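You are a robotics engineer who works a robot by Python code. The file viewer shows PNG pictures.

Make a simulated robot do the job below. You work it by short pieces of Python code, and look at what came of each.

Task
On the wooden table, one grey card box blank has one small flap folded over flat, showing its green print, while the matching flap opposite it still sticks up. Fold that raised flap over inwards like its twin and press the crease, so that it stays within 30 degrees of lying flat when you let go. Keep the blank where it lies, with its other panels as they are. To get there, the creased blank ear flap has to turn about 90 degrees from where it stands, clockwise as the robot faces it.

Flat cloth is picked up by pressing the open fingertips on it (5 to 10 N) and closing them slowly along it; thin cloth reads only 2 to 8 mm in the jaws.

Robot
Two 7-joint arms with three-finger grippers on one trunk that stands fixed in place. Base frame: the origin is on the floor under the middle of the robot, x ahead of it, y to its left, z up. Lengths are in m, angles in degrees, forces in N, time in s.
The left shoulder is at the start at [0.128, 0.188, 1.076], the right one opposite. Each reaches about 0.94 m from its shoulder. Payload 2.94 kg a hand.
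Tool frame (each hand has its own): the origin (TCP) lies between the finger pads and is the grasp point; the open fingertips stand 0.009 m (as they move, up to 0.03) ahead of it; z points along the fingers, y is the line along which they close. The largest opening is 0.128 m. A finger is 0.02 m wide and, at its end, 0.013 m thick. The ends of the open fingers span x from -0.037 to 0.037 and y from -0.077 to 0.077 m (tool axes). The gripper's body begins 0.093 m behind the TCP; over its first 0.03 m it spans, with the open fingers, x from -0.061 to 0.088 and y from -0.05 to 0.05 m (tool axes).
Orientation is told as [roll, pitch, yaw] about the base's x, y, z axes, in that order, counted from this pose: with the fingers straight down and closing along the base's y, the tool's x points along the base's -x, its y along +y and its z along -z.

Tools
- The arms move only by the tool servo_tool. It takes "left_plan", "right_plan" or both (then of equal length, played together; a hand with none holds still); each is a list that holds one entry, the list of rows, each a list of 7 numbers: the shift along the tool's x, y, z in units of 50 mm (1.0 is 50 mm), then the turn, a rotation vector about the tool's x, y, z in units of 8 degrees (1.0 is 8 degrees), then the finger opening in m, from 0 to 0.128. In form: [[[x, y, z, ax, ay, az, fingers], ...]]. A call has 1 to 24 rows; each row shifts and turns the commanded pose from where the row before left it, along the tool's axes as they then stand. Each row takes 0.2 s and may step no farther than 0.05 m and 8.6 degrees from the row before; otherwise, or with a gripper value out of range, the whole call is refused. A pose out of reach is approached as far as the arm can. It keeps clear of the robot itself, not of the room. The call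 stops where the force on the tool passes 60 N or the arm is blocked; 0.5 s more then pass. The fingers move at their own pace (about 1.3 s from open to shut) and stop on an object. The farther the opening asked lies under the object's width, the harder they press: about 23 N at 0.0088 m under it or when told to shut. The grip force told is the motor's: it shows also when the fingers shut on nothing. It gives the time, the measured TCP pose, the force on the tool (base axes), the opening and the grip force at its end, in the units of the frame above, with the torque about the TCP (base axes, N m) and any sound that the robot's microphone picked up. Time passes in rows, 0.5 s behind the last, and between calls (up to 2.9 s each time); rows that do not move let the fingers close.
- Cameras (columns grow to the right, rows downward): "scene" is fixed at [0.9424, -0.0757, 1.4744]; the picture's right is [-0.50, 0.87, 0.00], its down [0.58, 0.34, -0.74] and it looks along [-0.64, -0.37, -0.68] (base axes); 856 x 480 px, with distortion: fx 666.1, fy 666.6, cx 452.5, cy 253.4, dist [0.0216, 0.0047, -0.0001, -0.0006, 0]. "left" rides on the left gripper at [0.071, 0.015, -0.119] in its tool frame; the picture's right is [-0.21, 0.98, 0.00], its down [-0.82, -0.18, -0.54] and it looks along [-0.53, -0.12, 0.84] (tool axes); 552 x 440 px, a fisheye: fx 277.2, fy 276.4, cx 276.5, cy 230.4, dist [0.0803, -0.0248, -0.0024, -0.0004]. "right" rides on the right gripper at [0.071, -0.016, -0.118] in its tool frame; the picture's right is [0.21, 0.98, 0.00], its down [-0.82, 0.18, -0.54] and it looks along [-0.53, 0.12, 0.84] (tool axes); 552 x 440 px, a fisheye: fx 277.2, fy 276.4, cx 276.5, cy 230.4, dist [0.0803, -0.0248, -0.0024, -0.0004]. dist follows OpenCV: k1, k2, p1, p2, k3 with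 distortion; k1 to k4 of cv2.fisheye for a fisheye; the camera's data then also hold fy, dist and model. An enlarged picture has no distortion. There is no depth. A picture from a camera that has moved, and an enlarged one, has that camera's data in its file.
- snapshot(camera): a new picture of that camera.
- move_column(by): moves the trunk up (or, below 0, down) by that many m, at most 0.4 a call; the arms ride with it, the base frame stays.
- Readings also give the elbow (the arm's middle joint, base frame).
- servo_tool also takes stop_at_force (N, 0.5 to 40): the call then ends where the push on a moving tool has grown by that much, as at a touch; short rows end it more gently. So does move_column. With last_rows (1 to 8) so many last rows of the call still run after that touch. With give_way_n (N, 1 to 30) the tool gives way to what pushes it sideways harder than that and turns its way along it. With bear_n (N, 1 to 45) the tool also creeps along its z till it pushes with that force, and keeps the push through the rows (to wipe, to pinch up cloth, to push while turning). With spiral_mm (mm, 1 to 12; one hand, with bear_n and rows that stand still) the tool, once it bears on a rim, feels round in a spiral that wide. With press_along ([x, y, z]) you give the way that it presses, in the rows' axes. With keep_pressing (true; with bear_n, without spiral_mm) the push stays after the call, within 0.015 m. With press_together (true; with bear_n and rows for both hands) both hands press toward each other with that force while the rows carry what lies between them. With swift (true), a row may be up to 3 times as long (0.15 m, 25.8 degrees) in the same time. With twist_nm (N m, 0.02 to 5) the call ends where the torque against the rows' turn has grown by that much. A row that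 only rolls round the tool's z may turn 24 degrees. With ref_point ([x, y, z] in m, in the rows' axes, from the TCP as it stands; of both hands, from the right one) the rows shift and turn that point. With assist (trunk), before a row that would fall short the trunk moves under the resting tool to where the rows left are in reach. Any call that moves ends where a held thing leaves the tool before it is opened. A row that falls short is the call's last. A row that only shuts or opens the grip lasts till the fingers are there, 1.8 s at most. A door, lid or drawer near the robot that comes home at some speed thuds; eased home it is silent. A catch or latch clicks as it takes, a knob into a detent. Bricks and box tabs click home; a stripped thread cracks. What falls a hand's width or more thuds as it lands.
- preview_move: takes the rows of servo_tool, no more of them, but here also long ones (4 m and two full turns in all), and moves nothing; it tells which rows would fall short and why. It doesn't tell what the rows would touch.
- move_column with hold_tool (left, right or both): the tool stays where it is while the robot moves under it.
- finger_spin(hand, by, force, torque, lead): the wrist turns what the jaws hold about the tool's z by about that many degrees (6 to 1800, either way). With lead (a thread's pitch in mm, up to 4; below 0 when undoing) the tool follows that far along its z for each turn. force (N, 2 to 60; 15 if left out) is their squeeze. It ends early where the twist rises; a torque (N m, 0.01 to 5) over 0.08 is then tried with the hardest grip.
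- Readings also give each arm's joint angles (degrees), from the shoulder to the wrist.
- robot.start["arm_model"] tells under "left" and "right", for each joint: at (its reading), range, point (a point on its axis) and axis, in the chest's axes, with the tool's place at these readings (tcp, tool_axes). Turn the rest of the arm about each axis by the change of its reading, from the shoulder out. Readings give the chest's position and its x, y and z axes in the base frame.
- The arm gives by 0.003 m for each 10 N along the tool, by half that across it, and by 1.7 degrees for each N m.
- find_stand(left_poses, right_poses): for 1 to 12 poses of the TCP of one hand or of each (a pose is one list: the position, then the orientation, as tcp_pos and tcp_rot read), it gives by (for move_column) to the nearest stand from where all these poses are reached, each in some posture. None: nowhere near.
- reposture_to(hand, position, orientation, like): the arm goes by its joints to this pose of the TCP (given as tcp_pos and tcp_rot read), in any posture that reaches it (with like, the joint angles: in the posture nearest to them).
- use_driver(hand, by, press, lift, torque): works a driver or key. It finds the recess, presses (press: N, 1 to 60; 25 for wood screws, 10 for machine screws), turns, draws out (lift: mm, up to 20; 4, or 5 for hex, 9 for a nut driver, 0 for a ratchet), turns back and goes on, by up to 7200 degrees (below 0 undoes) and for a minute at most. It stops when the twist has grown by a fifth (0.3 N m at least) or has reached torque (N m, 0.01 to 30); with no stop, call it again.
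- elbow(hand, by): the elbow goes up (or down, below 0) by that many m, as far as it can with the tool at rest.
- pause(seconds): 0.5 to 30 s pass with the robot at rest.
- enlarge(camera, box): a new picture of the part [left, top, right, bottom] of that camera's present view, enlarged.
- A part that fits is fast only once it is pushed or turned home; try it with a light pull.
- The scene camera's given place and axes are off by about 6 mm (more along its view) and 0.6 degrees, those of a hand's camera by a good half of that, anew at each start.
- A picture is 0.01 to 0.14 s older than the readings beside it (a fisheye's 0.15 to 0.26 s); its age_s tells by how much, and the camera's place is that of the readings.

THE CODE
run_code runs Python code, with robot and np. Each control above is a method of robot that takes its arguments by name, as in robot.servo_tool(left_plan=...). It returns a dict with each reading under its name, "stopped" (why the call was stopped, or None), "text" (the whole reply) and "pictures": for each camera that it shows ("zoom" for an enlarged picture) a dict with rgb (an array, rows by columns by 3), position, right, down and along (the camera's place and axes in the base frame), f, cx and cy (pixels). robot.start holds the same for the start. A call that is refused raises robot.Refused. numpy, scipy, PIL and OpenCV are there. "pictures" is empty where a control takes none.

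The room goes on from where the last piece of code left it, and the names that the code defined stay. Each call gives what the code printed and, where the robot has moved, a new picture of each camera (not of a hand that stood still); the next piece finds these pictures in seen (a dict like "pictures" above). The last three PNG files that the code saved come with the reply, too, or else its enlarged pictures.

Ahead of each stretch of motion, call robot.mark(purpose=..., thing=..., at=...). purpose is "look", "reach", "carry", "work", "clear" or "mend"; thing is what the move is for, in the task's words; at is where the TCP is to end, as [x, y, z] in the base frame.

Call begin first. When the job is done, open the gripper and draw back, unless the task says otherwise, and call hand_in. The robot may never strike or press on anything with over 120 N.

Request:
begin()

```text
The code runs in /workdir/runs/start0.
t: 0.0
left_tcp_pos: [0.4826, -0.0749, 1.0296]
left_tcp_rot: [0.1, -0.1, 0.0]
left_ft_force: [-0.3, 0.6, 0.1]
left_wrist_torque: [-0.02, -0.01, -0.02]
left_grip_width: 0.1277
left_grasp_force: 0.1
left_joint angles: [128.6, 40.2, -52.5, 104.0, -76.5, 112.5, -83.6]
left_elbow: [0.4863, 0.2349, 1.1317]
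right_tcp_pos: [0.3725, -0.4428, 0.9514]
right_tcp_rot: [0.1, 0.0, 0.0]
right_ft_force: [-0.6, 0.0, 0.1]
right_wrist_torque: [-0.01, 0.01, 0.02]
right_grip_width: 0.128
right_grasp_force: 0.1
right_joint angles: [73.0, 146.5, -52.0, 125.2, 127.2, -66.3, 6.4]
right_elbow: [0.0552, -0.4529, 1.3099]
trunk travel left (down, up): [-0.271, 0.276]
chest position: [0.0789, 0.0003, 1.0716]
chest axes: [[0.8096, 0.0, -0.587], [0.0, 1.0, 0.0], [0.587, 0.0, 0.8096]]
at 0 s; pictures: scene, right, left
```

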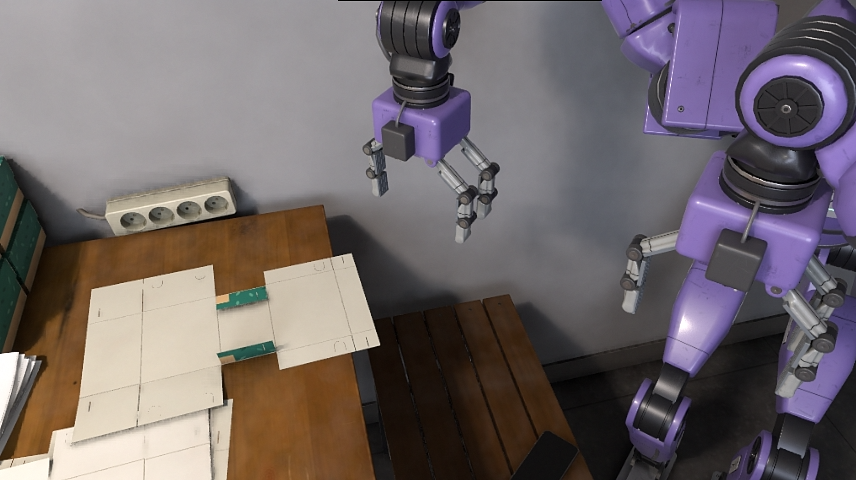

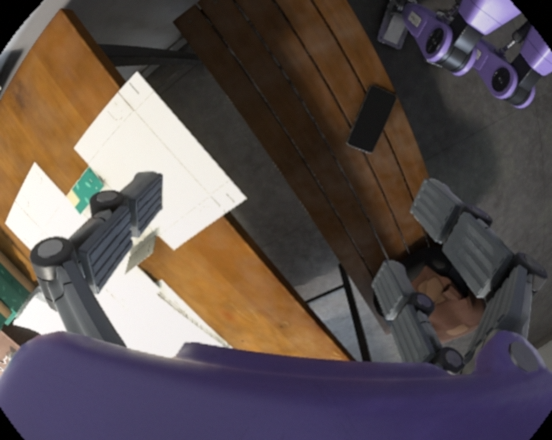

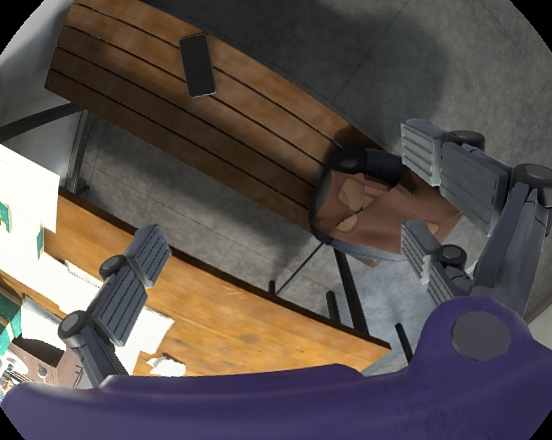

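```python
from PIL import Image
import cv2
st=robot.start
print(st.keys())
for k,v in st['pictures'].items():
    print(k,{a:b for a,b in v.items() if a!='rgb'})
z1=robot.enlarge(camera='scene',box=[185,270,325,380])
z2=robot.enlarge(camera='right',box=[40,150,200,290])
z3=robot.enlarge(camera='left',box=[0,180,100,280])
for z in (z1,z2,z3):
    print({a:b for a,b in z['pictures']['zoom'].items() if a!='rgb'}, z['pictures']['zoom']['rgb'].shape)
print(st['arm_model'])
```

```text
dict_keys(['stopped', 'text', 't', 'left_tcp_pos', 'left_tcp_rot', 'left_ft_force', 'left_wrist_torque', 'left_grip_width', 'left_grasp_force', 'left_joint angles', 'left_elbow', 'right_tcp_pos', 'right_tcp_rot', 'right_ft_force', 'right_wrist_torque', 'right_grip_width', 'right_grasp_force', 'right_joint angles', 'right_elbow', 'trunk travel left (down, up)', 'chest position', 'chest axes', 'pictures', 'arm_model'])
scene {'position': array([ 0.9424, -0.0757,  1.4744]), 'right': array([-0.5016,  0.8651,  0.    ]), 'down': array([ 0.5849,  0.3391, -0.7368]), 'along': array([-0.6374, -0.3696, -0.6761]), 'f': 666.1, 'cx': 452.5, 'cy': 253.4, 'fy': 666.6, 'dist': array([ 0.0216,  0.0047, -0.0001, -0.0006,  0.    ]), 'model': 'radial', 'age_s': 0.022}
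right {'position': array([ 0.303 , -0.4594,  1.0691]), 'right': array([-0.2146,  0.9767,  0.0021]), 'down': array([0.8225, 0.1796, 0.5398]), 'along': array([ 0.5269,  0.1175, -0.8418]), 'f': 277.2, 'cx': 276.5, 'cy': 230.4, 'fy': 276.4, 'dist': array([ 0.0803, -0.0248, -0.0024, -0.0004]), 'model': 'fisheye', 'age_s': 0.229}
left {'position': array([ 0.4116, -0.0585,  1.147 ]), 'right': array([2.148e-01, 9.766e-01, 7.000e-04]), 'down': array([ 0.8217, -0.1811,  0.5403]), 'along': array([ 0.5278, -0.1154, -0.8415]), 'f': 277.2, 'cx': 276.5, 'cy': 230.4, 'fy': 276.4, 'dist': array([ 0.0803, -0.0248, -0.0024, -0.0004]), 'model': 'fisheye', 'age_s': 0.213}
{'position': array([ 0.9424, -0.0757,  1.4744]), 'right': array([-0.5016,  0.8651,  0.    ]), 'down': array([ 0.5849,  0.3391, -0.7368]), 'along': array([-0.6374, -0.3696, -0.6761]), 'f': 2909.7, 'cx': 1287.6, 'cy': -72.4, 'age_s': 0.038} (479, 856, 3)
{'position': array([ 0.303 , -0.4594,  1.0691]), 'right': array([-0.2146,  0.9767,  0.0021]), 'down': array([0.8225, 0.1796, 0.5397]), 'along': array([ 0.5268,  0.1175, -0.8418]), 'f': 670.0, 'cx': 740.4, 'cy': 309.8, 'age_s': 0.216} (552, 552, 3)
{'position': array([ 0.4116, -0.0585,  1.147 ]), 'right': array([2.148e-01, 9.766e-01, 7.000e-04]), 'down': array([ 0.8217, -0.1811,  0.5403]), 'along': array([ 0.5278, -0.1154, -0.8415]), 'f': 782.5, 'cx': 1110.5, 'cy': 277.5, 'age_s': 0.213} (552, 552, 3)
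{'left': {'at': [128.63, 40.25, -52.47, 103.99, -76.49, 112.54, -83.64], 'range': [[-66.0, 170.0], [-23.0, 147.0], [-147.0, 147.0], [2.0, 144.0], [-164.0, 164.0], [-115.0, 115.0], [-172.0, 172.0]], 'point': [[0.02, 0.1256, 0.0], [0.0368, 0.1882, 0.0335], [0.1153, 0.2105, 0.106], [0.2942, 0.2347, 0.2886], [0.2819, 0.1354, 0.3389], [0.2117, -0.0743, 0.3963], [0.2439, -0.0743, 0.3517]], 'axis': [[0.0, -0.9553, -0.2955], [-0.6243, -0.2309, 0.7463], [-0.7188, -0.2044, -0.6645], [0.6815, -0.3964, -0.6152], [0.3074, 0.9179, -0.251], [0.805, -0.1102, 0.583], [-0.5865, 0.0001, 0.8099]], 'slides': [False, False, False, False, False, False, False], 'tcp': [0.3513, -0.0744, 0.2035], 'tool_axes': [[-0.8099, -0.0007, -0.5865], [-0.0004, 1.0, -0.0005], [0.5865, -0.0001, -0.8099]]}, 'right': {'at': [73.04, 146.53, -52.04, 125.15, 127.17, -66.25, 6.43], 'range': [[-66.0, 170.0], [-23.0, 147.0], [-147.0, 147.0], [2.0, 144.0], [-164.0, 164.0], [-115.0, 115.0], [-172.0, 172.0]], 'point': [[0.02, -0.1256, 0.0], [0.0406, -0.1941, 0.0146], [-0.0256, -0.2688, 0.0588], [-0.1563, -0.4542, 0.179], [-0.0534, -0.4671, 0.2214], [0.1688, -0.4437, 0.269], [0.2011, -0.4437, 0.2244]], 'axis': [[0.0, -0.9553, 0.2955], [-0.2918, -0.2827, -0.9138], [-0.6064, -0.6841, 0.4053], [-0.2249, 0.6364, 0.7378], [0.9727, 0.1026, 0.208], [0.0907, -0.9937, 0.0659], [0.5871, -0.0001, -0.8095]], 'slides': [False, False, False, False, False, False, False], 'tcp': [0.3085, -0.4437, 0.0763], 'tool_axes': [[-0.8095, -0.0002, -0.5871], [-0.0001, 1.0, -0.0002], [0.5871, -0.0001, -0.8095]]}}
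at 5 s; pictures: 002_zoom.png, 003_zoom.png, 004_zoom.png
```

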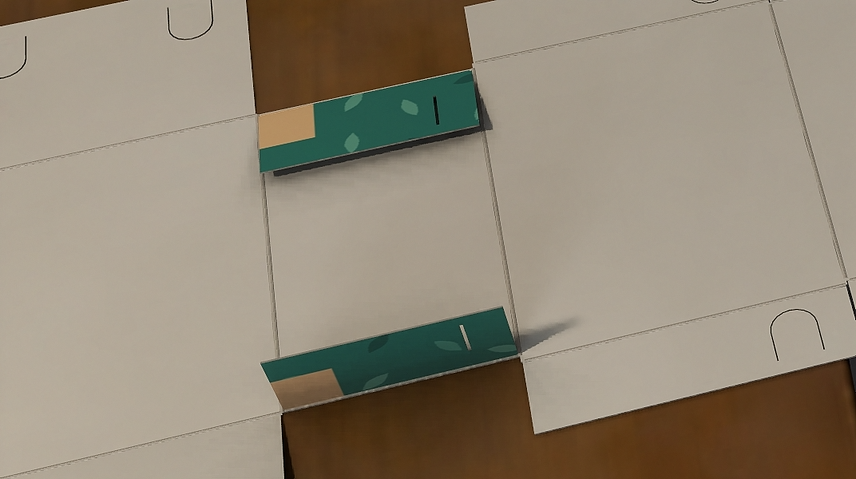

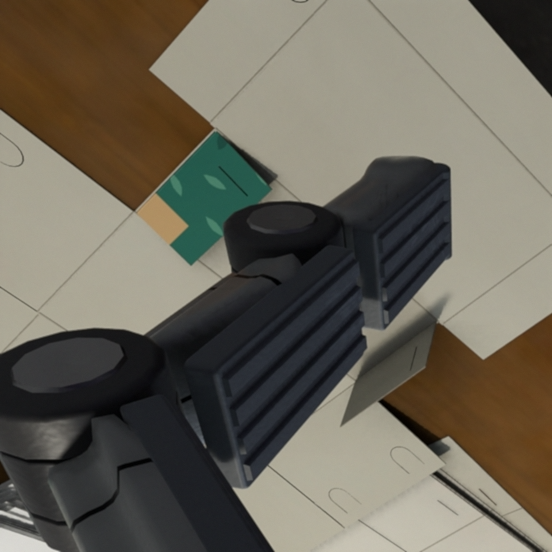

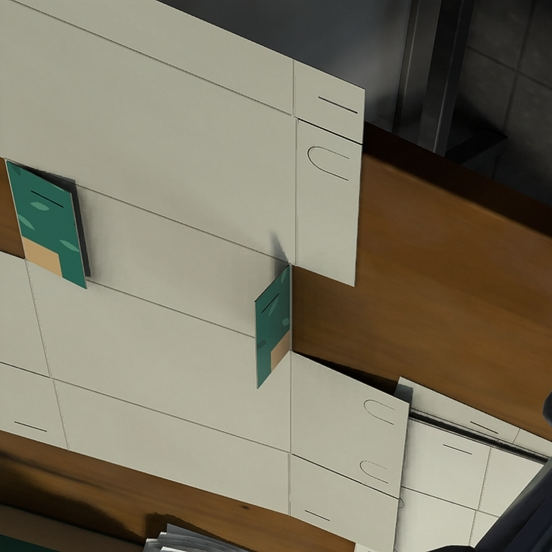

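```python
def ray(p,uv):
    u,v=uv
    if 'model' in p:
        K=np.array([[p['f'],0,p['cx']],[0,p['fy'],p['cy']],[0,0,1]])
        pt=np.array([[[u,v]]],float)
        if p['model']=='fisheye': x,y=cv2.fisheye.undistortPoints(pt,K,np.array(p['dist']))[0,0]
        else: x,y=cv2.undistortPoints(pt,K,np.array(p['dist']))[0,0]
    else:
        x=(u-p['cx'])/p['f'];y=(v-p['cy'])/p['f']
    d=p['right']*x+p['down']*y+p['along']
    return np.array(p['position']),d/np.linalg.norm(d)
def tri(obs):
    A=np.zeros((3,3));b=np.zeros(3);rs=[ray(p,uv) for p,uv in obs]
    for o,d in rs:
        M=np.eye(3)-np.outer(d,d);A+=M;b+=M@o
    X=np.linalg.solve(A,b)
    return X,[round(1000*np.linalg.norm(np.cross(X-o,d)),1) for o,d in rs]
def onz(p,uv,z):
    o,d=ray(p,uv);return o+d*(z-o[2])/d[2]
S,R_,L=[z['pictures']['zoom'] for z in (z1,z2,z3)]
np.set_printoptions(precision=4,suppress=True)
pts={
'rh_near':[(S,(520,355)),(L,(291,263)),(R_,(437,320))],
'rh_far':[(S,(281,412)),(L,(291,351))],
'rt_near':[(S,(502,307)),(L,(255,301)),(R_,(425,367))],
'rt_far':[(S,(261,363)),(L,(257,388)),(R_,(341,426))],
'fh_near':[(S,(472,69)),(L,(6,159)),(R_,(216,129))],
'fh_far':[(S,(257,114)),(L,(26,259)),(R_,(135,211))],
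'ft_near':[(S,(480,125)),(L,(71,192)),(R_,(272,187))],
'ft_far':[(S,(260,172)),(L,(86,288)),(R_,(191,265))],
'c1':[(S,(534,434)),(L,(355,286)),(R_,(483,359))],
'c2':[(S,(465,6)),(R_,(149,69))],
}
P={}
for k,o in pts.items():
    P[k],e=tri(o);print(k,P[k],e)
z4=robot.enlarge(camera='scene',box=[30,230,400,480])
z5=robot.enlarge(camera='scene',box=[340,80,520,260])
z6=robot.enlarge(camera='scene',box=[600,150,856,420])
```

```text
rh_near [ 0.5493 -0.5864  0.7462] [np.float64(3.5), np.float64(4.9), np.float64(2.2)]
rh_far [ 0.605  -0.639   0.7452] [np.float64(3.8), np.float64(3.8)]
rt_near [ 0.5555 -0.5801  0.7803] [np.float64(3.8), np.float64(5.2), np.float64(2.3)]
rt_far [ 0.6096 -0.6285  0.7808] [np.float64(3.6), np.float64(5.1), np.float64(2.2)]
fh_near [ 0.458  -0.6893  0.7447] [np.float64(3.8), np.float64(5.1), np.float64(1.6)]
fh_far [ 0.5129 -0.7384  0.7455] [np.float64(3.8), np.float64(5.0), np.float64(1.4)]
ft_near [ 0.4811 -0.6636  0.7505] [np.float64(3.8), np.float64(5.0), np.float64(1.7)]
ft_far [ 0.536  -0.7117  0.7521] [np.float64(3.7), np.float64(5.1), np.float64(1.6)]
c1 [ 0.5717 -0.5603  0.747 ] [np.float64(3.4), np.float64(4.8), np.float64(2.7)]
c2 [ 0.436  -0.7148  0.7404] [np.float64(0.7), np.float64(0.7)]
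at 9 s; pictures: 005_zoom.png, 006_zoom.png, 007_zoom.png
```

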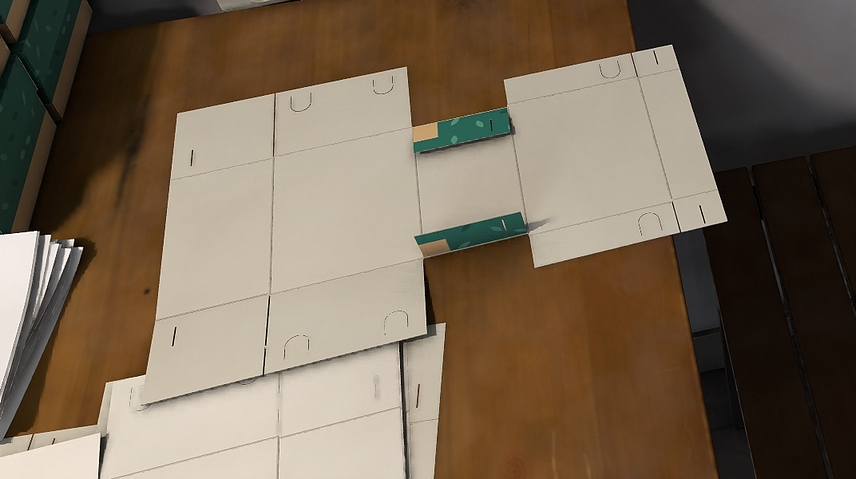

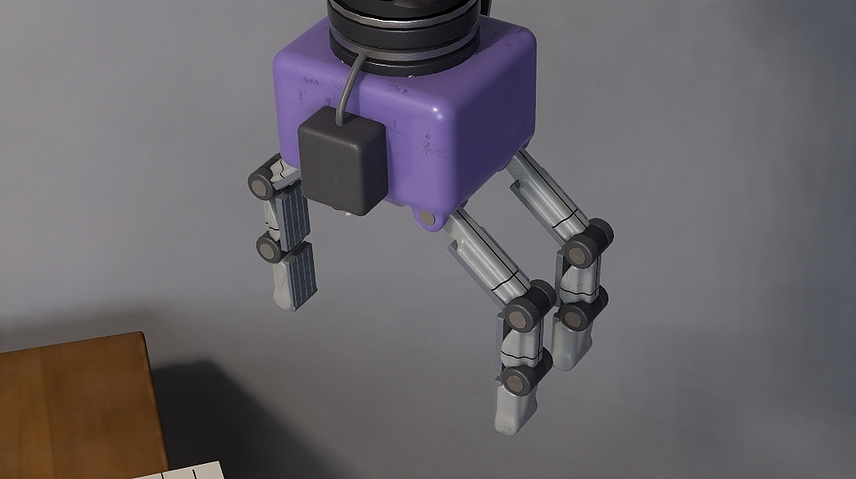

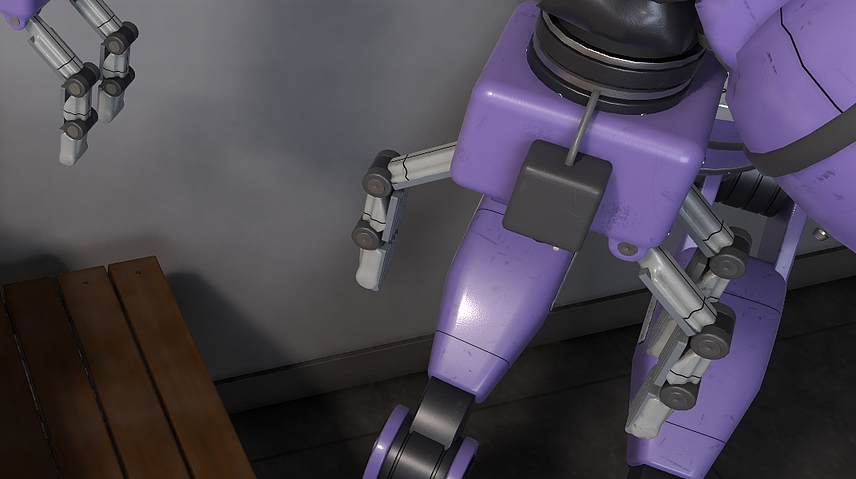

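```python
from scipy.spatial.transform import Rotation as Rot
Z4=z4['pictures']['zoom']
for n,uv in dict(edge1=(625,0),edge2=(678,240),edge3=(715,479),c1=(535,267),c_near_l=(727,222),c_near_r=(672,45),c2=(504,79),x1=(674,201),x2=(679,233),rhn=(528,233),rhf=(423,259),far1=(145,404),far2=(178,113),farc=(427,336)).items():
    print(n,onz(Z4,uv,0.744))
R0=np.diag([-1.,1,-1])
def rpy2R(r): return Rot.from_euler('xyz',r,degrees=True).as_matrix()@R0
def R2rpy(R): return Rot.from_matrix(R@R0.T).as_euler('xyz',degrees=True)
for k,o in pts.items():
    oo=[x for x in o if x[0] is not L]
    if len(oo)==2: print(k,*tri(oo))
rp=[[0.59,-0.597,0.79,0,0,-42],[0.57,-0.62,0.772,0,0,-42]]
print(robot.find_stand(right_poses=rp)['text'])
for tilt in (20,35,45,55,65):
  for yaw in (-60,30,-150):
    d=np.array([0.46,-0.89,0]);d/=np.linalg.norm(d)
    ax=np.cross([0,0,-1],d)
    R=Rot.from_rotvec(ax*np.radians(tilt)).as_matrix()@rpy2R([0,0,yaw])
    p=np.array([0.50,-0.53,0.745])-0.03*R[:,2]
    try:
        r=robot.find_stand(left_poses=[list(p)+list(R2rpy(R))],right_poses=rp)
        print(tilt,yaw,r['text'])
    except robot.Refused as e: print(tilt,yaw,e)
```

```text
edge1 [ 0.3094 -0.6871  0.744 ]
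edge2 [ 0.5026 -0.4879  0.744 ]
edge3 [ 0.6426 -0.3571  0.744 ]
c1 [ 0.5732 -0.5612  0.744 ]
c_near_l [ 0.471  -0.4668  0.744 ]
c_near_r [ 0.336  -0.6165  0.744 ]
c2 [ 0.4384 -0.711   0.744 ]
x1 [ 0.4743 -0.5124  0.744 ]
x2 [ 0.497  -0.4911  0.744 ]
rhn [ 0.5521 -0.5861  0.744 ]
rhf [ 0.6079 -0.6351  0.744 ]
far1 [ 0.7844 -0.7059  0.744 ]
far2 [ 0.5985 -0.9093  0.744 ]
farc [ 0.6545 -0.5857  0.744 ]
rh_near [ 0.5518 -0.5857  0.7434] [np.float64(0.6), np.float64(0.6)]
rt_near [ 0.5584 -0.5794  0.7779] [np.float64(0.4), np.float64(0.4)]
rt_far [ 0.6124 -0.6278  0.7784] [np.float64(0.2), np.float64(0.2)]
fh_near [ 0.4598 -0.6897  0.7409] [np.float64(0.3), np.float64(0.3)]
fh_far [ 0.5148 -0.7387  0.7424] [np.float64(0.6), np.float64(0.6)]
ft_near [ 0.4829 -0.6639  0.7468] [np.float64(0.2), np.float64(0.2)]
ft_far [ 0.5383 -0.7117  0.7493] [np.float64(0.5), np.float64(0.5)]
c1 [ 0.5743 -0.5594  0.7446] [np.float64(1.2), np.float64(1.2)]
c2 [ 0.436  -0.7148  0.7404] [np.float64(0.7), np.float64(0.7)]
by: -0.1
20 -60 by: None
20 30 by: None
20 -150 by: None
35 -60 by: None
35 30 by: None
35 -150 by: None
45 -60 by: None
45 30 by: None
45 -150 by: None
55 -60 by: 0.0
55 30 by: 0.0
55 -150 by: 0.0
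65 -60 by: 0.0
65 30 by: None
65 -150 by: -0.2
at 9 s; pictures: scene
```

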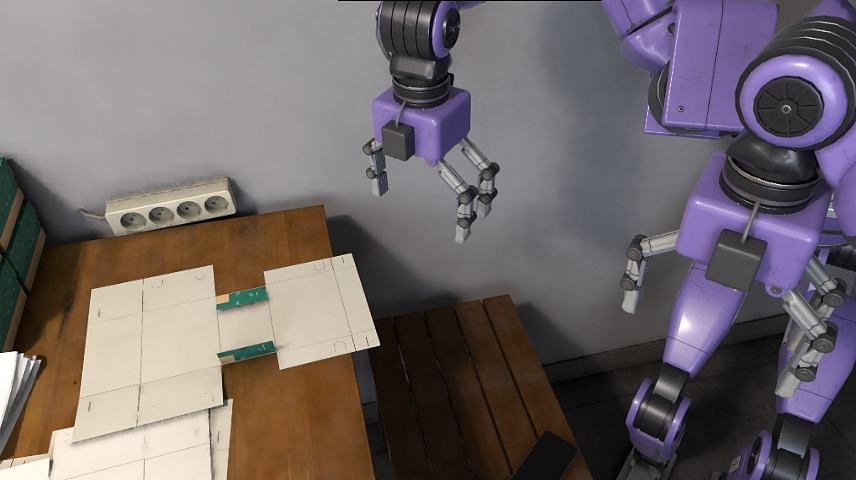

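```python
from scipy.spatial.transform import Slerp
H0=np.array([0.5518,-0.5857,0.7434]);H1=np.array([0.6075,-0.6350,0.744])
Hc=(H0+H1)/2;h=(H1-H0);h[2]=0;h/=np.linalg.norm(h);up=np.array([0,0,1.]);n=np.cross(h,up)
print(Hc,h,n)
def rows_between(p0,Ra,poses):
    rows=[];p=np.array(p0,float);R=Ra
    for q,Rq,g in poses:
        d=R.T@(np.array(q)-p)/0.05
        w=Rot.from_matrix(R.T@Rq).as_rotvec(degrees=True)/8
        rows.append([*map(float,d),*map(float,w),float(g)]);p=np.array(q);R=Rq
    return rows
def interp(p0,Ra,p1,Rb,N,g,ctrl=None,ease=True):
    sl=Slerp([0,1],Rot.from_matrix([Ra,Rb]));out=[]
    for i in range(1,N+1):
        t=i/N
        if ease: t=0.5*t+0.5*(3*t*t-2*t**3)
        p=(1-t)*np.array(p0)+t*np.array(p1) if ctrl is None else (1-t)**2*np.array(p0)+2*t*(1-t)*np.array(ctrl)+t*t*np.array(p1)
        out.append((p,sl(min(t,1)).as_matrix(),g))
    return out
pr=np.array(st['right_tcp_pos']);Rr=rpy2R(st['right_tcp_rot'])
pl=np.array(st['left_tcp_pos']);Rl=rpy2R(st['left_tcp_rot'])
yaw=np.degrees(np.arctan2(h[1],h[0]));print(yaw)
for tilt in (-20,0,15,30):
    R=Rot.from_rotvec(np.cross(-up,n)*np.radians(tilt)).as_matrix()@rpy2R([0,0,yaw])
    a=Hc-0.03*n+0.025*up-0.03*R[:,2]; b=Hc+0.02*n-0.03*R[:,2]
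    poses=interp(pr,Rr,a,R,10,0)+interp(a,R,b,R,3,0)
    print(tilt,robot.preview_move(right_plan=[rows_between(pr,Rr,poses)])['text'])
    print('   ',robot.find_stand(right_poses=[list(a)+list(R2rpy(R)),list(b)+list(R2rpy(R))])['text'])
for tgt in ([0.50,-0.53,0.743],[0.505,-0.515,0.743],[0.47,-0.55,0.743]):
 for tilt in (45,50,55,60):
  for yw in (30,):
    d=np.array([0.46,-0.89,0]);d/=np.linalg.norm(d)
    ax=np.cross([0,0,-1],d)
    R=Rot.from_rotvec(ax*np.radians(tilt)).as_matrix()@rpy2R([0,0,yw])
    p=np.array(tgt)-0.03*R[:,2]
    poses=interp(pl,Rl,p+[0,0,0.04],R,12,0)+[(p,R,0)]
    print(tgt,tilt,yw,robot.preview_move(left_plan=[rows_between(pl,Rl,poses)])['text'])
```

```text
[ 0.5796 -0.6103  0.7437] [ 0.7488 -0.6628  0.    ] [-0.6628 -0.7488  0.    ]
-41.51200107845497
-20 every row is in reach
    by: -0.1
0 every row is in reach
    by: -0.1
15 every row is in reach
    by: -0.1
30 every row is in reach
    by: -0.2
[0.5, -0.53, 0.743] 45 30 left hand would fall short: row 10, 11, 12, 13 (row 10: the arm would meet the other arm; short by 0.009 m and 1.0 degrees; no clear posture reaches the last pose from here; it does with the tool turned by [-13.0, -7.0, 1.0] degrees about the base axes; with assist the robot looks for a place from which the rows are in reach)
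[0.5, -0.53, 0.743] 50 30 left hand would fall short: row 11, 12, 13 (row 11: the arm would meet the other arm; short by 0.033 m and 4.0 degrees; the last pose is in reach with the trunk moved by 0.05 m; with assist the robot looks for a place from which the rows are in reach)
[0.5, -0.53, 0.743] 55 30 left hand would fall short: row 11, 12, 13 (row 11: the arm would meet the other arm; short by 0.018 m and 2.0 degrees; another posture of the arm reaches the last pose; with assist the robot looks for a place from which the rows are in reach)
[0.5, -0.53, 0.743] 60 30 every row is in reach
[0.505, -0.515, 0.743] 45 30 left hand would fall short: row 11, 12 (row 11: the arm would meet the other arm; short by 0.022 m and 2.0 degrees; the last pose is in reach with the trunk moved by 0.05 m; with assist the robot looks for a place from which the rows are in reach)
[0.505, -0.515, 0.743] 50 30 left hand would fall short: row 11, 12 (row 11: the arm would meet the other arm; short by 0.009 m and 1.0 degrees; another posture of the arm reaches the last pose; with assist the robot looks for a place from which the rows are in reach)
[0.505, -0.515, 0.743] 55 30 left hand would fall short: row 12 (row 12: the arm would meet the other arm; short by 0.019 m and 2.0 degrees; another posture of the arm reaches the last pose; with assist the robot looks for a place from which the rows are in reach)
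[0.505, -0.515, 0.743] 60 30 every row is in reach
[0.47, -0.55, 0.743] 45 30 left hand would fall short: row 9, 10, 11, 12, 13 (row 9: the arm would meet the other arm; short by 0.006 m and 1.0 degrees; no clear posture reaches the last pose from here; it does with the tool turned by [-13.0, -7.0, 1.0] degrees about the base axes; with assist the robot looks for a place from which the rows are in reach)
[0.47, -0.55, 0.743] 50 30 left hand would fall short: row 10, 11, 12, 13 (row 10: the arm would meet the other arm; short by 0.036 m and 4.0 degrees; no clear posture reaches the last pose from here; it does with the tool turned by [-13.0, -7.0, 1.0] degrees about the base axes; with assist the robot looks for a place from which the rows are in reach)
[0.47, -0.55, 0.743] 55 30 left hand would fall short: row 10, 11, 12, 13 (row 10: the arm would meet the other arm; short by 0.02 m and 2.0 degrees; another posture of the arm reaches the last pose; with assist the robot looks for a place from which the rows are in reach)
[0.47, -0.55, 0.743] 60 30 left hand would fall short: row 11, 12, 13 (row 11: the arm would meet the other arm; short by 0.034 m and 4.0 degrees; another posture of the arm reaches the last pose; with assist the robot looks for a place from which the rows are in reach)
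at 9 s; pictures: scene
```

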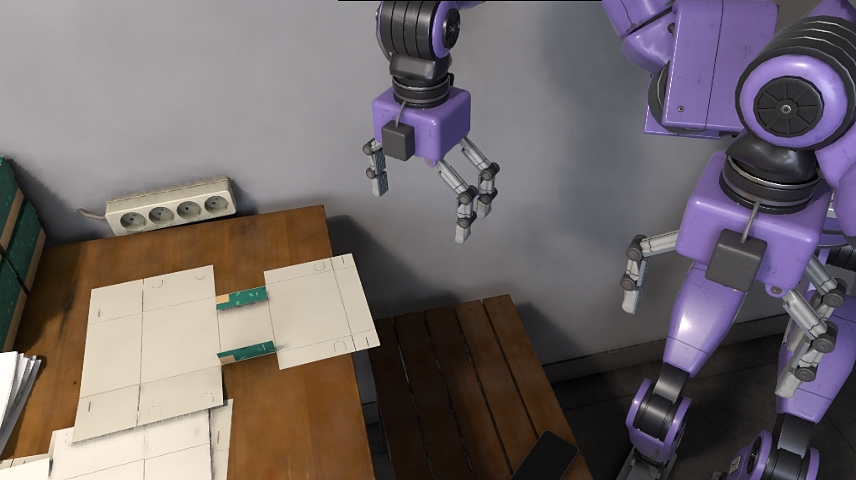

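```python
def Rleft(tilt,yw,d=(0.46,-0.89,0)):
    d=np.array(d,float);d/=np.linalg.norm(d)
    return Rot.from_rotvec(np.cross([0,0,-1],d)*np.radians(tilt)).as_matrix()@rpy2R([0,0,yw])
def Rright(tilt): return Rot.from_rotvec(np.cross(-up,n)*np.radians(tilt)).as_matrix()@rpy2R([0,0,yaw])
RR=Rright(8)
a=Hc-0.045*n+0.035*up-0.03*RR[:,2]; b=Hc+0.014*n-0.03*RR[:,2]
for tgt in ([0.495,-0.545,0.743],[0.495,-0.535,0.743]):
 for tilt in (50,55,58,62):
    RL=Rleft(tilt,27.3)
    p=np.array(tgt)-0.03*RL[:,2]
    rp_=interp(pr,Rr,a,RR,12,0,ctrl=[0.58,-0.56,0.93]); rp_+= [rp_[-1]]*6+interp(a,RR,b,RR,3,0)
    lp_=interp(pl,Rl,p+[0,0,0.025],RL,17,0,ctrl=[0.47,-0.33,0.85])+[(p,RL,0)]*4
    print(tgt,tilt,robot.preview_move(left_plan=[rows_between(pl,Rl,lp_)],right_plan=[rows_between(pr,Rr,rp_)])['text'])
```

```text
[0.495, -0.545, 0.743] 50 left hand would fall short: row 17 (row 17: the arm would meet the robot's body; short by 0.016 m and 2.0 degrees; no clear posture reaches the last pose from here; it does with the tool turned by [-13.0, -7.0, 0.0] degrees about the base axes; with assist the robot looks for a place from which the rows are in reach)
[0.495, -0.545, 0.743] 55 every row is in reach
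[0.495, -0.545, 0.743] 58 every row is in reach
[0.495, -0.545, 0.743] 62 left hand would fall short: row 18 (row 18: the arm would meet the robot's body; short by 0.008 m and 0.0 degrees; another posture of the arm reaches the last pose; with assist the robot looks for a place from which the rows are in reach)
[0.495, -0.535, 0.743] 50 every row is in reach
[0.495, -0.535, 0.743] 55 every row is in reach
[0.495, -0.535, 0.743] 58 every row is in reach
[0.495, -0.535, 0.743] 62 left hand would fall short: row 18 (row 18: the arm would meet the robot's body; short by 0.012 m and 0.0 degrees; another posture of the arm reaches the last pose; with assist the robot looks for a place from which the rows are in reach)
at 9 s; pictures: scene
```

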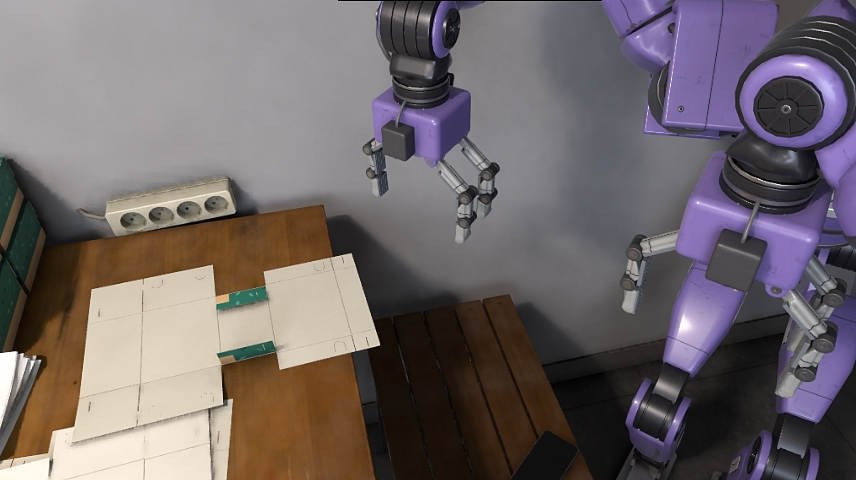

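```python
for hd in (0,10,20):
 d=(np.sin(np.radians(hd)),-np.cos(np.radians(hd)),0)
 for tilt in (45,50,55):
  for tgt in ([0.500,-0.545,0.753],[0.500,-0.560,0.743]):
    RL=Rleft(tilt,hd,d)
    p=np.array(tgt)-0.03*RL[:,2]
    rp_=interp(pr,Rr,a,RR,12,0,ctrl=[0.58,-0.56,0.93]); rp_+= [rp_[-1]]*6+interp(a,RR,b,RR,3,0)
    lp_=interp(pl,Rl,p+[0,0,0.02],RL,17,0,ctrl=[0.50,-0.33,0.85])+[(p,RL,0)]*4
    print(hd,tilt,tgt,robot.preview_move(left_plan=[rows_between(pl,Rl,lp_)],right_plan=[rows_between(pr,Rr,rp_)])['text'][:150])
```

```text
0 45 [0.5, -0.545, 0.753] left hand would fall short: row 16, 17 (row 16: the arm would meet the robot's body; short by 0.014 m and 1.0 degrees; no clear posture reaches the la
0 45 [0.5, -0.56, 0.743] left hand would fall short: row 15, 16, 17 (row 15: the arm would meet the robot's body; short by 0.017 m and 2.0 degrees; no clear posture reaches th
0 50 [0.5, -0.545, 0.753] every row is in reach
0 50 [0.5, -0.56, 0.743] left hand would fall short: row 16, 17 (row 16: the arm would meet the robot's body; short by 0.008 m and 1.0 degrees; no clear posture reaches the la
0 55 [0.5, -0.545, 0.753] every row is in reach
0 55 [0.5, -0.56, 0.743] left hand would fall short: row 17 (row 17: the arm would meet the robot's body; short by 0.003 m and 0.0 degrees; the last pose is in reach with the 
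10 45 [0.5, -0.545, 0.753] left hand would fall short: row 16, 17 (row 16: the arm would meet the robot's body; short by 0.008 m and 1.0 degrees; no clear posture reaches the la
10 45 [0.5, -0.56, 0.743] left hand would fall short: row 15, 16, 17 (row 15: the arm would meet the robot's body; short by 0.013 m and 1.0 degrees; no clear posture reaches th
10 50 [0.5, -0.545, 0.753] every row is in reach
10 50 [0.5, -0.56, 0.743] left hand would fall short: row 17 (row 17: the arm would meet the robot's body; short by 0.016 m and 2.0 degrees; no clear posture reaches the last p
10 55 [0.5, -0.545, 0.753] every row is in reach
10 55 [0.5, -0.56, 0.743] every row is in reach
20 45 [0.5, -0.545, 0.753] left hand would fall short: row 16, 17 (row 16: the arm would meet the robot's body; short by 0.017 m and 2.0 degrees; no clear posture reaches the la
20 45 [0.5, -0.56, 0.743] left hand would fall short: row 15, 16, 17 (row 15: the arm would meet the robot's body; short by 0.022 m and 2.0 degrees; no clear posture reaches th
20 50 [0.5, -0.545, 0.753] every row is in reach
20 50 [0.5, -0.56, 0.743] left hand would fall short: row 16, 17 (row 16: the arm would meet the robot's body; short by 0.01 m and 1.0 degrees; no clear posture reaches the las
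20 55 [0.5, -0.545, 0.753] every row is in reach
20 55 [0.5, -0.56, 0.743] every row is in reach
at 9 s; pictures: scene
```

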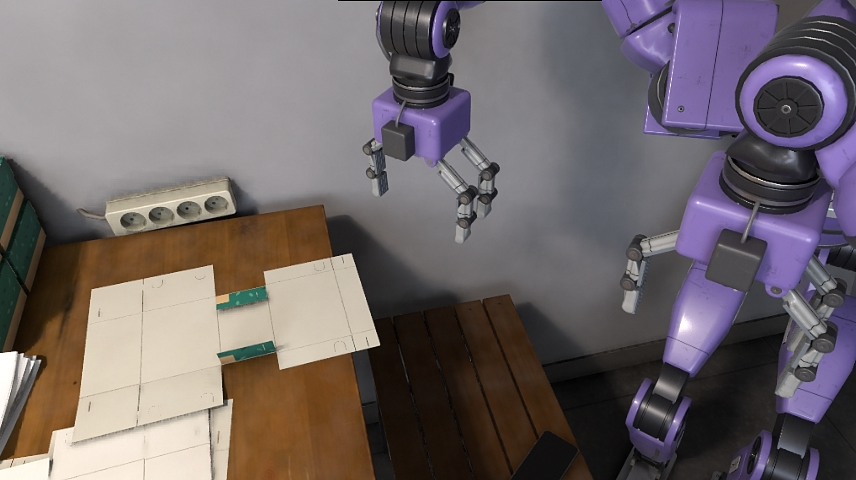

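```python
hd=15;RL=Rleft(53,hd,(np.sin(np.radians(hd)),-np.cos(np.radians(hd)),0))
pL=np.array([0.498,-0.545,0.772])-0.03*RL[:,2]
a=Hc-0.045*n+0.04*up-0.03*RR[:,2]
rp_=interp(pr,Rr,a,RR,14,0,ctrl=[0.58,-0.56,0.93]); rp_+= [rp_[-1]]*4
lp_=interp(pl,Rl,pL,RL,18,0,ctrl=[0.50,-0.36,0.86])
kw=dict(left_plan=[rows_between(pl,Rl,lp_)],right_plan=[rows_between(pr,Rr,rp_)])
t=robot.preview_move(**kw)['text'];print(t)
if 'every row' in t:
    robot.mark(purpose='reach',thing='raised flap of the card box blank (left hand: the blank, to hold it down)',at=list(map(float,a)))
    r=robot.servo_tool(**kw);print(r['text']);print(pL,R2rpy(RL),a,R2rpy(RR))
```

```text
every row is in reach
t: 12.6
left_tcp_pos: [0.4906, -0.5235, 0.789]
left_tcp_rot: [-52.8, 0.0, 14.9]
left_ft_force: [-0.8, 0.7, -0.6]
left_wrist_torque: [-0.02, 0.01, 0.02]
left_grip_width: 0.0
left_grasp_force: 0.1
left_joint angles: [110.8, -4.9, -72.7, 62.5, -131.3, 38.9, -65.9]
left_elbow: [0.4124, -0.0055, 0.9535]
right_tcp_pos: [0.6139, -0.5741, 0.8149]
right_tcp_rot: [-8.0, 0.1, -41.2]
right_ft_force: [0.8, -0.4, -0.1]
right_wrist_torque: [-0.04, -0.01, 0.01]
right_grip_width: 0.0001
right_grasp_force: 0.1
right_joint angles: [78.4, 85.7, -37.4, 64.7, 80.7, -96.3, 39.8]
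right_elbow: [0.3014, -0.5108, 1.0469]
left joints allow a turn about the tool's z of: [30.0, -100.0]
right joints allow a turn about the tool's z of: [130.0, -210.0]
trunk travel left (down, up): [-0.271, 0.276]
chest position: [0.0787, 0.0002, 1.0718]
chest axes: [[0.8097, 0.0001, -0.5868], [0.0, 1.0, 0.0001], [0.5868, -0.0001, 0.8097]]
[ 0.4918 -0.5219  0.7901] [-53.   0.  15.] [ 0.6122 -0.5735  0.8134] [ -8.      0.    -41.512]
at 13 s; pictures: scene, right, left
```

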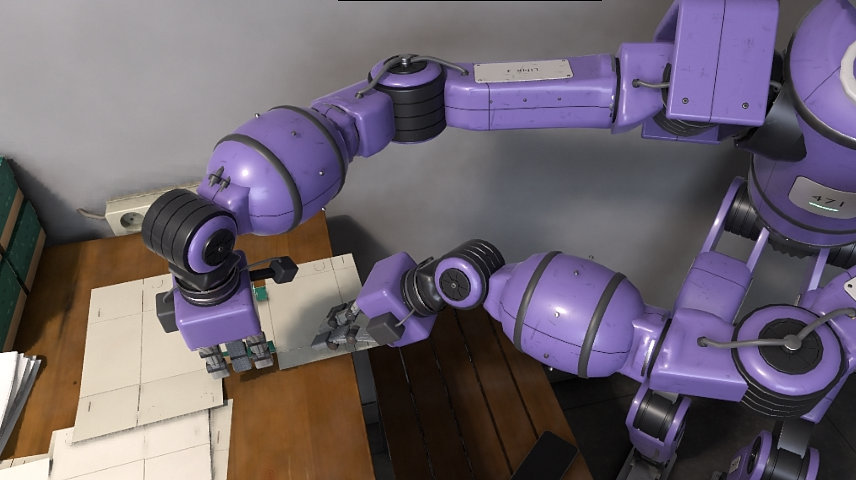

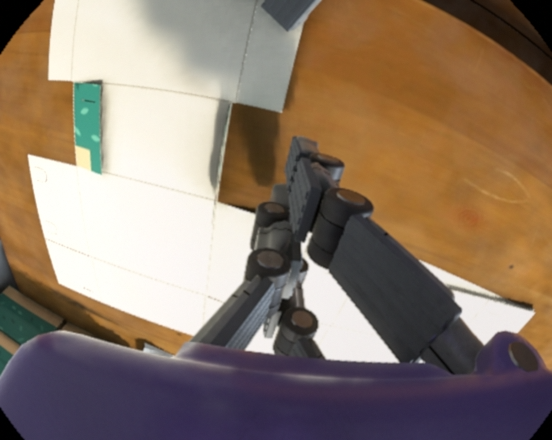

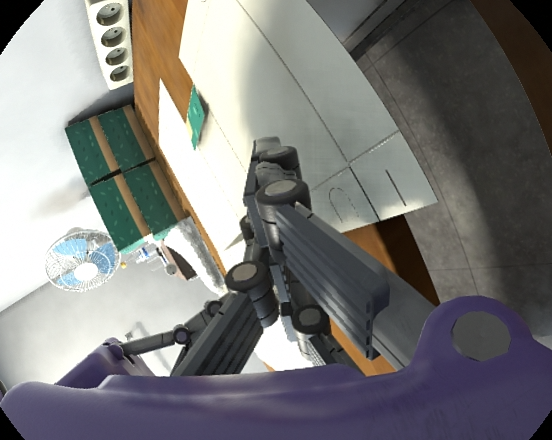

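```python
cur=r
A=robot.enlarge(camera='right',box=[60,40,330,260])['pictures']['zoom']
B=robot.enlarge(camera='left',box=[150,50,450,300])['pictures']['zoom']
C=robot.enlarge(camera='scene',box=[190,280,390,400])['pictures']['zoom']
```

```text
at 16 s; pictures: 077_zoom.png, 078_zoom.png, 079_zoom.png
```

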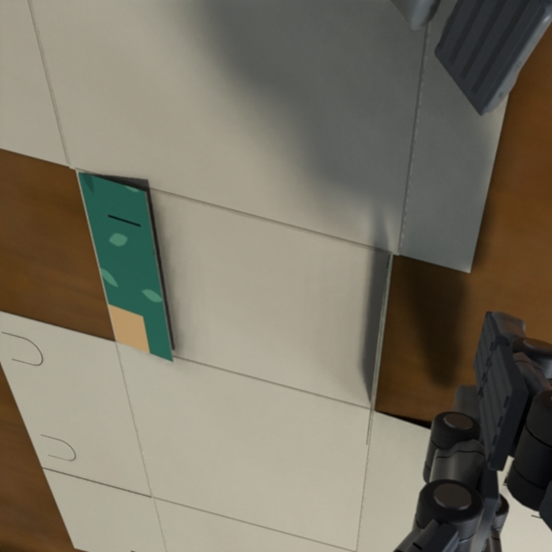

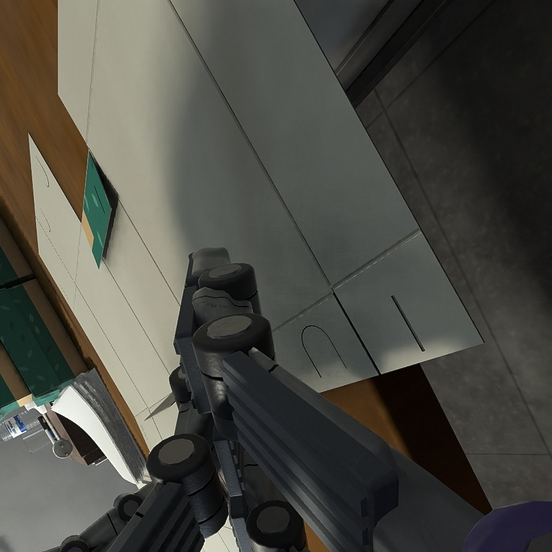

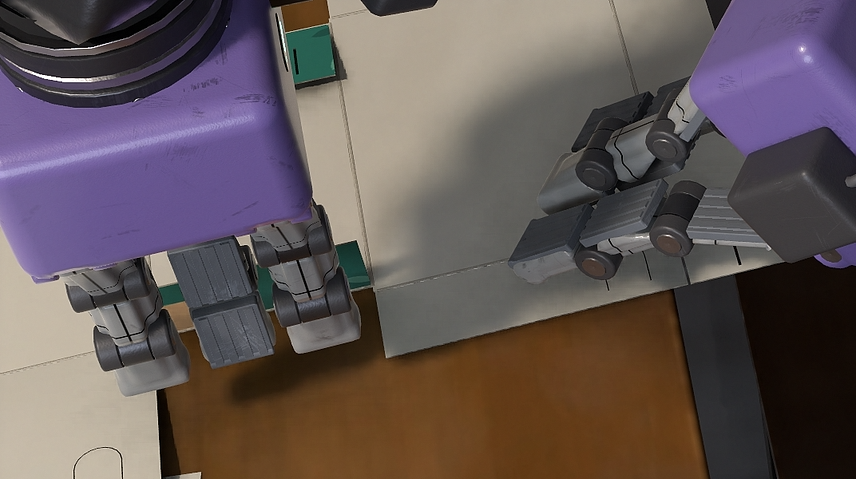

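```python
o={'rh_near':[(A,(392,252)),(R_,(437,320)),(S,(520,355))],
'c1':[(A,(471,272)),(R_,(483,359)),(S,(534,434))],
'fh_near':[(A,(77,169)),(R_,(216,129)),(S,(472,69))],
'fh_far':[(A,(116,342)),(R_,(135,211)),(S,(257,114))],
'rt_far':[(A,(367,444)),(R_,(341,426)),(S,(261,363))],
'ft_far':[(A,(173,361)),(R_,(191,265)),(S,(260,172))]}
for k,v in o.items(): print(k,*tri(v[:2]),*tri([v[0],v[2]]),*tri(v))
print('rh_far',*tri([(A,(374,409)),(S,(281,412))]))
pr=np.array(cur['right_tcp_pos']);Rr=rpy2R(cur['right_tcp_rot'])
pl=np.array(cur['left_tcp_pos']);Rl=rpy2R(cur['left_tcp_rot'])
for ua,uc in (((482,114),(509,262)),((435,53),(533,220))):
    X,e=tri([(A,ua),(C,uc)]);print('left tip',X,e,Rl.T@(X-pl))
# right near finger tip corner, at tool x=.037
for uv in ((487,312),(524,320)):
    o_,d_=ray(A,uv);o_=Rr.T@(o_-pr);d_=Rr.T@d_;print(o_+d_*(0.037-o_[0])/d_[0])
```

```text
rh_near [ 0.5477 -0.5831  0.7482] [np.float64(0.1), np.float64(0.1)] [ 0.5485 -0.5873  0.7395] [np.float64(2.1), np.float64(2.1)] [ 0.55   -0.585   0.7441] [np.float64(2.7), np.float64(0.8), np.float64(2.3)]
c1 [ 0.5704 -0.557   0.7485] [np.float64(0.1), np.float64(0.1)] [ 0.5723 -0.5595  0.7435] [np.float64(2.4), np.float64(2.4)] [ 0.5728 -0.5586  0.7451] [np.float64(2.5), np.float64(0.7), np.float64(2.6)]
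fh_near [ 0.4565 -0.6856  0.7485] [np.float64(0.6), np.float64(0.6)] [ 0.4183 -0.7432  0.6794] [np.float64(1.8), np.float64(1.8)] [ 0.4581 -0.6881  0.7443] [np.float64(3.5), np.float64(0.3), np.float64(3.3)]
fh_far [ 0.5124 -0.7365  0.7478] [np.float64(1.3), np.float64(1.3)] [ 0.5124 -0.7418  0.7416] [np.float64(2.7), np.float64(2.7)] [ 0.5138 -0.7384  0.7445] [np.float64(3.0), np.float64(0.6), np.float64(2.5)]
rt_far [ 0.6096 -0.6266  0.7814] [np.float64(0.7), np.float64(0.7)] [ 0.6113 -0.6303  0.7762] [np.float64(0.4), np.float64(0.4)] [ 0.6117 -0.6283  0.7784] [np.float64(1.4), np.float64(1.0), np.float64(0.6)]
ft_far [ 0.5353 -0.7092  0.7544] [np.float64(0.8), np.float64(0.8)] [ 0.5346 -0.7177  0.7446] [np.float64(2.0), np.float64(2.0)] [ 0.537  -0.7116  0.7507] [np.float64(2.7), np.float64(0.7), np.float64(2.1)]
rh_far [ 0.6062 -0.6371  0.7417] [np.float64(0.3), np.float64(0.3)]
left tip [ 0.5342 -0.5305  0.774 ] [np.float64(3.3), np.float64(3.3)] [-0.0403  0.0011  0.0234]
left tip [ 0.5151 -0.5358  0.7739] [np.float64(3.3), np.float64(3.3)] [-0.0205  0.0011  0.0236]
[0.037  0.0005 0.0337]
[0.037  0.0146 0.0342]
at 16 s; pictures: none, as the robot has not moved
```

```python
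dn=list(map(float,Rl.T@(-up)))
robot.mark(purpose='work',thing='card box blank (hold it down)',at=[float(pl[0]),float(pl[1]),float(pl[2]-0.017)])
r=robot.servo_tool(left_plan=[[[0,0,0,0,0,0,0]]*9],bear_n=6,press_along=dn,keep_pressing=True);print(r['text']);cur=r
```

```text
t: 19.0
left_tcp_pos: [0.4917, -0.5223, 0.7687]
left_tcp_rot: [-53.0, -0.1, 14.9]
left_ft_force: [0.4, 1.5, 2.8]
left_mean force: [-0.14, -0.2, 0.42]
left_still pressing with: 6
left_wrist_torque: [-0.05, -0.05, 0.01]
left_grip_width: 0.0
left_grasp_force: 0.2
left_joint angles: [109.1, -5.6, -73.9, 60.8, -132.5, 36.9, -66.2]
left_elbow: [0.4092, -0.0056, 0.9373]
right_tcp_pos: [0.6138, -0.5736, 0.8153]
right_tcp_rot: [-8.0, 0.1, -41.2]
right_ft_force: [0.6, -0.1, 0.2]
right_mean force: [-0.03, -0.06, 0.05]
right_wrist_torque: [-0.02, 0.01, -0.01]
right_grip_width: 0.0001
right_grasp_force: 0.1
right_joint angles: [78.4, 85.7, -37.4, 64.7, 80.7, -96.3, 39.8]
right_elbow: [0.3014, -0.5108, 1.0469]
left joints allow a turn about the tool's z of: [30.0, -100.0]
trunk travel left (down, up): [-0.271, 0.276]
chest position: [0.0786, 0.0007, 1.0719]
chest axes: [[0.8098, -0.0002, -0.5867], [0.0, 1.0, -0.0004], [0.5867, 0.0003, 0.8098]]
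at 19 s; pictures: scene, left
```

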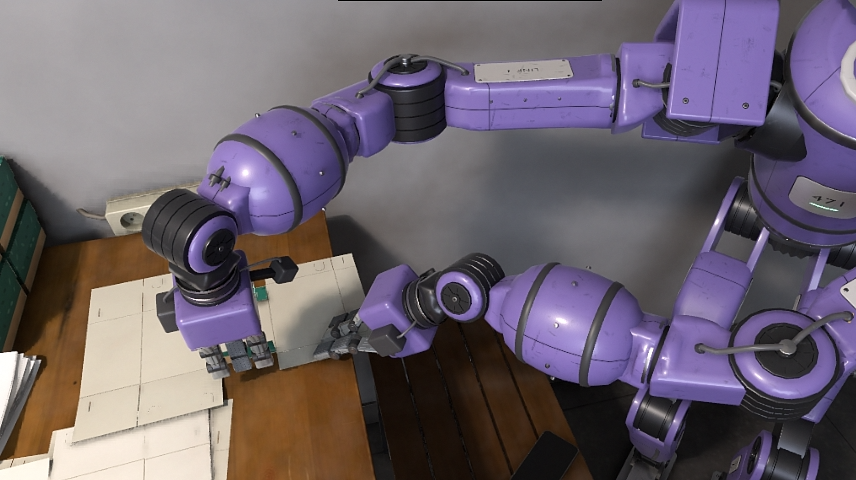

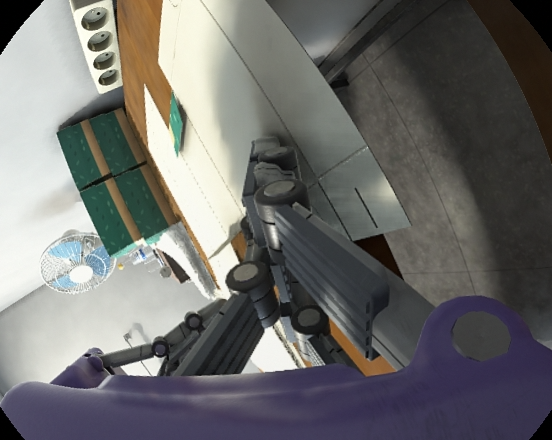

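```python
Hc=np.array([0.5778,-0.6098,0.744])
pr=np.array(cur['right_tcp_pos']);Rr=rpy2R(cur['right_tcp_rot'])
def tipP(s,z,R=RR,t=0): return Hc+s*n+z*up+t*h-0.03*R[:,2]
path=[(-0.037,0.033),(-0.029,0.027),(-0.021,0.025),(-0.013,0.025),(-0.006,0.0245),(0.0,0.022),(0.005,0.018),(0.009,0.014),(0.012,0.009)]
poses=[(tipP(s,z),RR,0) for s,z in path]
robot.mark(purpose='work',thing='raised flap (fold it over inwards)',at=list(map(float,poses[-1][0])))
r=robot.servo_tool(right_plan=[rows_between(pr,Rr,poses)],stop_at_force=10);print(r['text']);cur=r
A=robot.enlarge(camera='right',box=[130,50,380,280])['pictures']['zoom']
C=robot.enlarge(camera='scene',box=[190,280,390,400])['pictures']['zoom']
```

```text
t: 23.9
left_tcp_pos: [0.4914, -0.5227, 0.7687]
left_tcp_rot: [-53.2, 0.0, 14.9]
left_ft_force: [2.2, -3.9, 5.5]
left_still pressing with: 6
left_wrist_torque: [-0.23, -0.07, 0.04]
left_grip_width: 0.0
left_grasp_force: 4.8
left_joint angles: [109.0, -5.5, -73.8, 61.1, -132.7, 36.7, -66.0]
left_elbow: [0.4082, -0.0037, 0.9387]
right_tcp_pos: [0.5698, -0.6173, 0.7812]
right_tcp_rot: [-8.1, -0.4, -41.9]
right_ft_force: [0.3, 0.5, -0.4]
right_wrist_torque: [0.0, 0.03, 0.01]
right_grip_width: 0.0001
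right_grasp_force: 0.1
right_joint angles: [68.2, 91.8, -37.9, 67.2, 86.9, -87.4, 37.5]
right_elbow: [0.2621, -0.5356, 1.0584]
right joints allow a turn about the tool's z of: [130.0, -210.0]
trunk travel left (down, up): [-0.271, 0.276]
chest position: [0.0788, 0.0004, 1.0689]
chest axes: [[0.8094, -0.0002, -0.5873], [0.0, 1.0, -0.0003], [0.5873, 0.0003, 0.8094]]
at 25 s; pictures: scene, right, 083_zoom.png, 084_zoom.png
```

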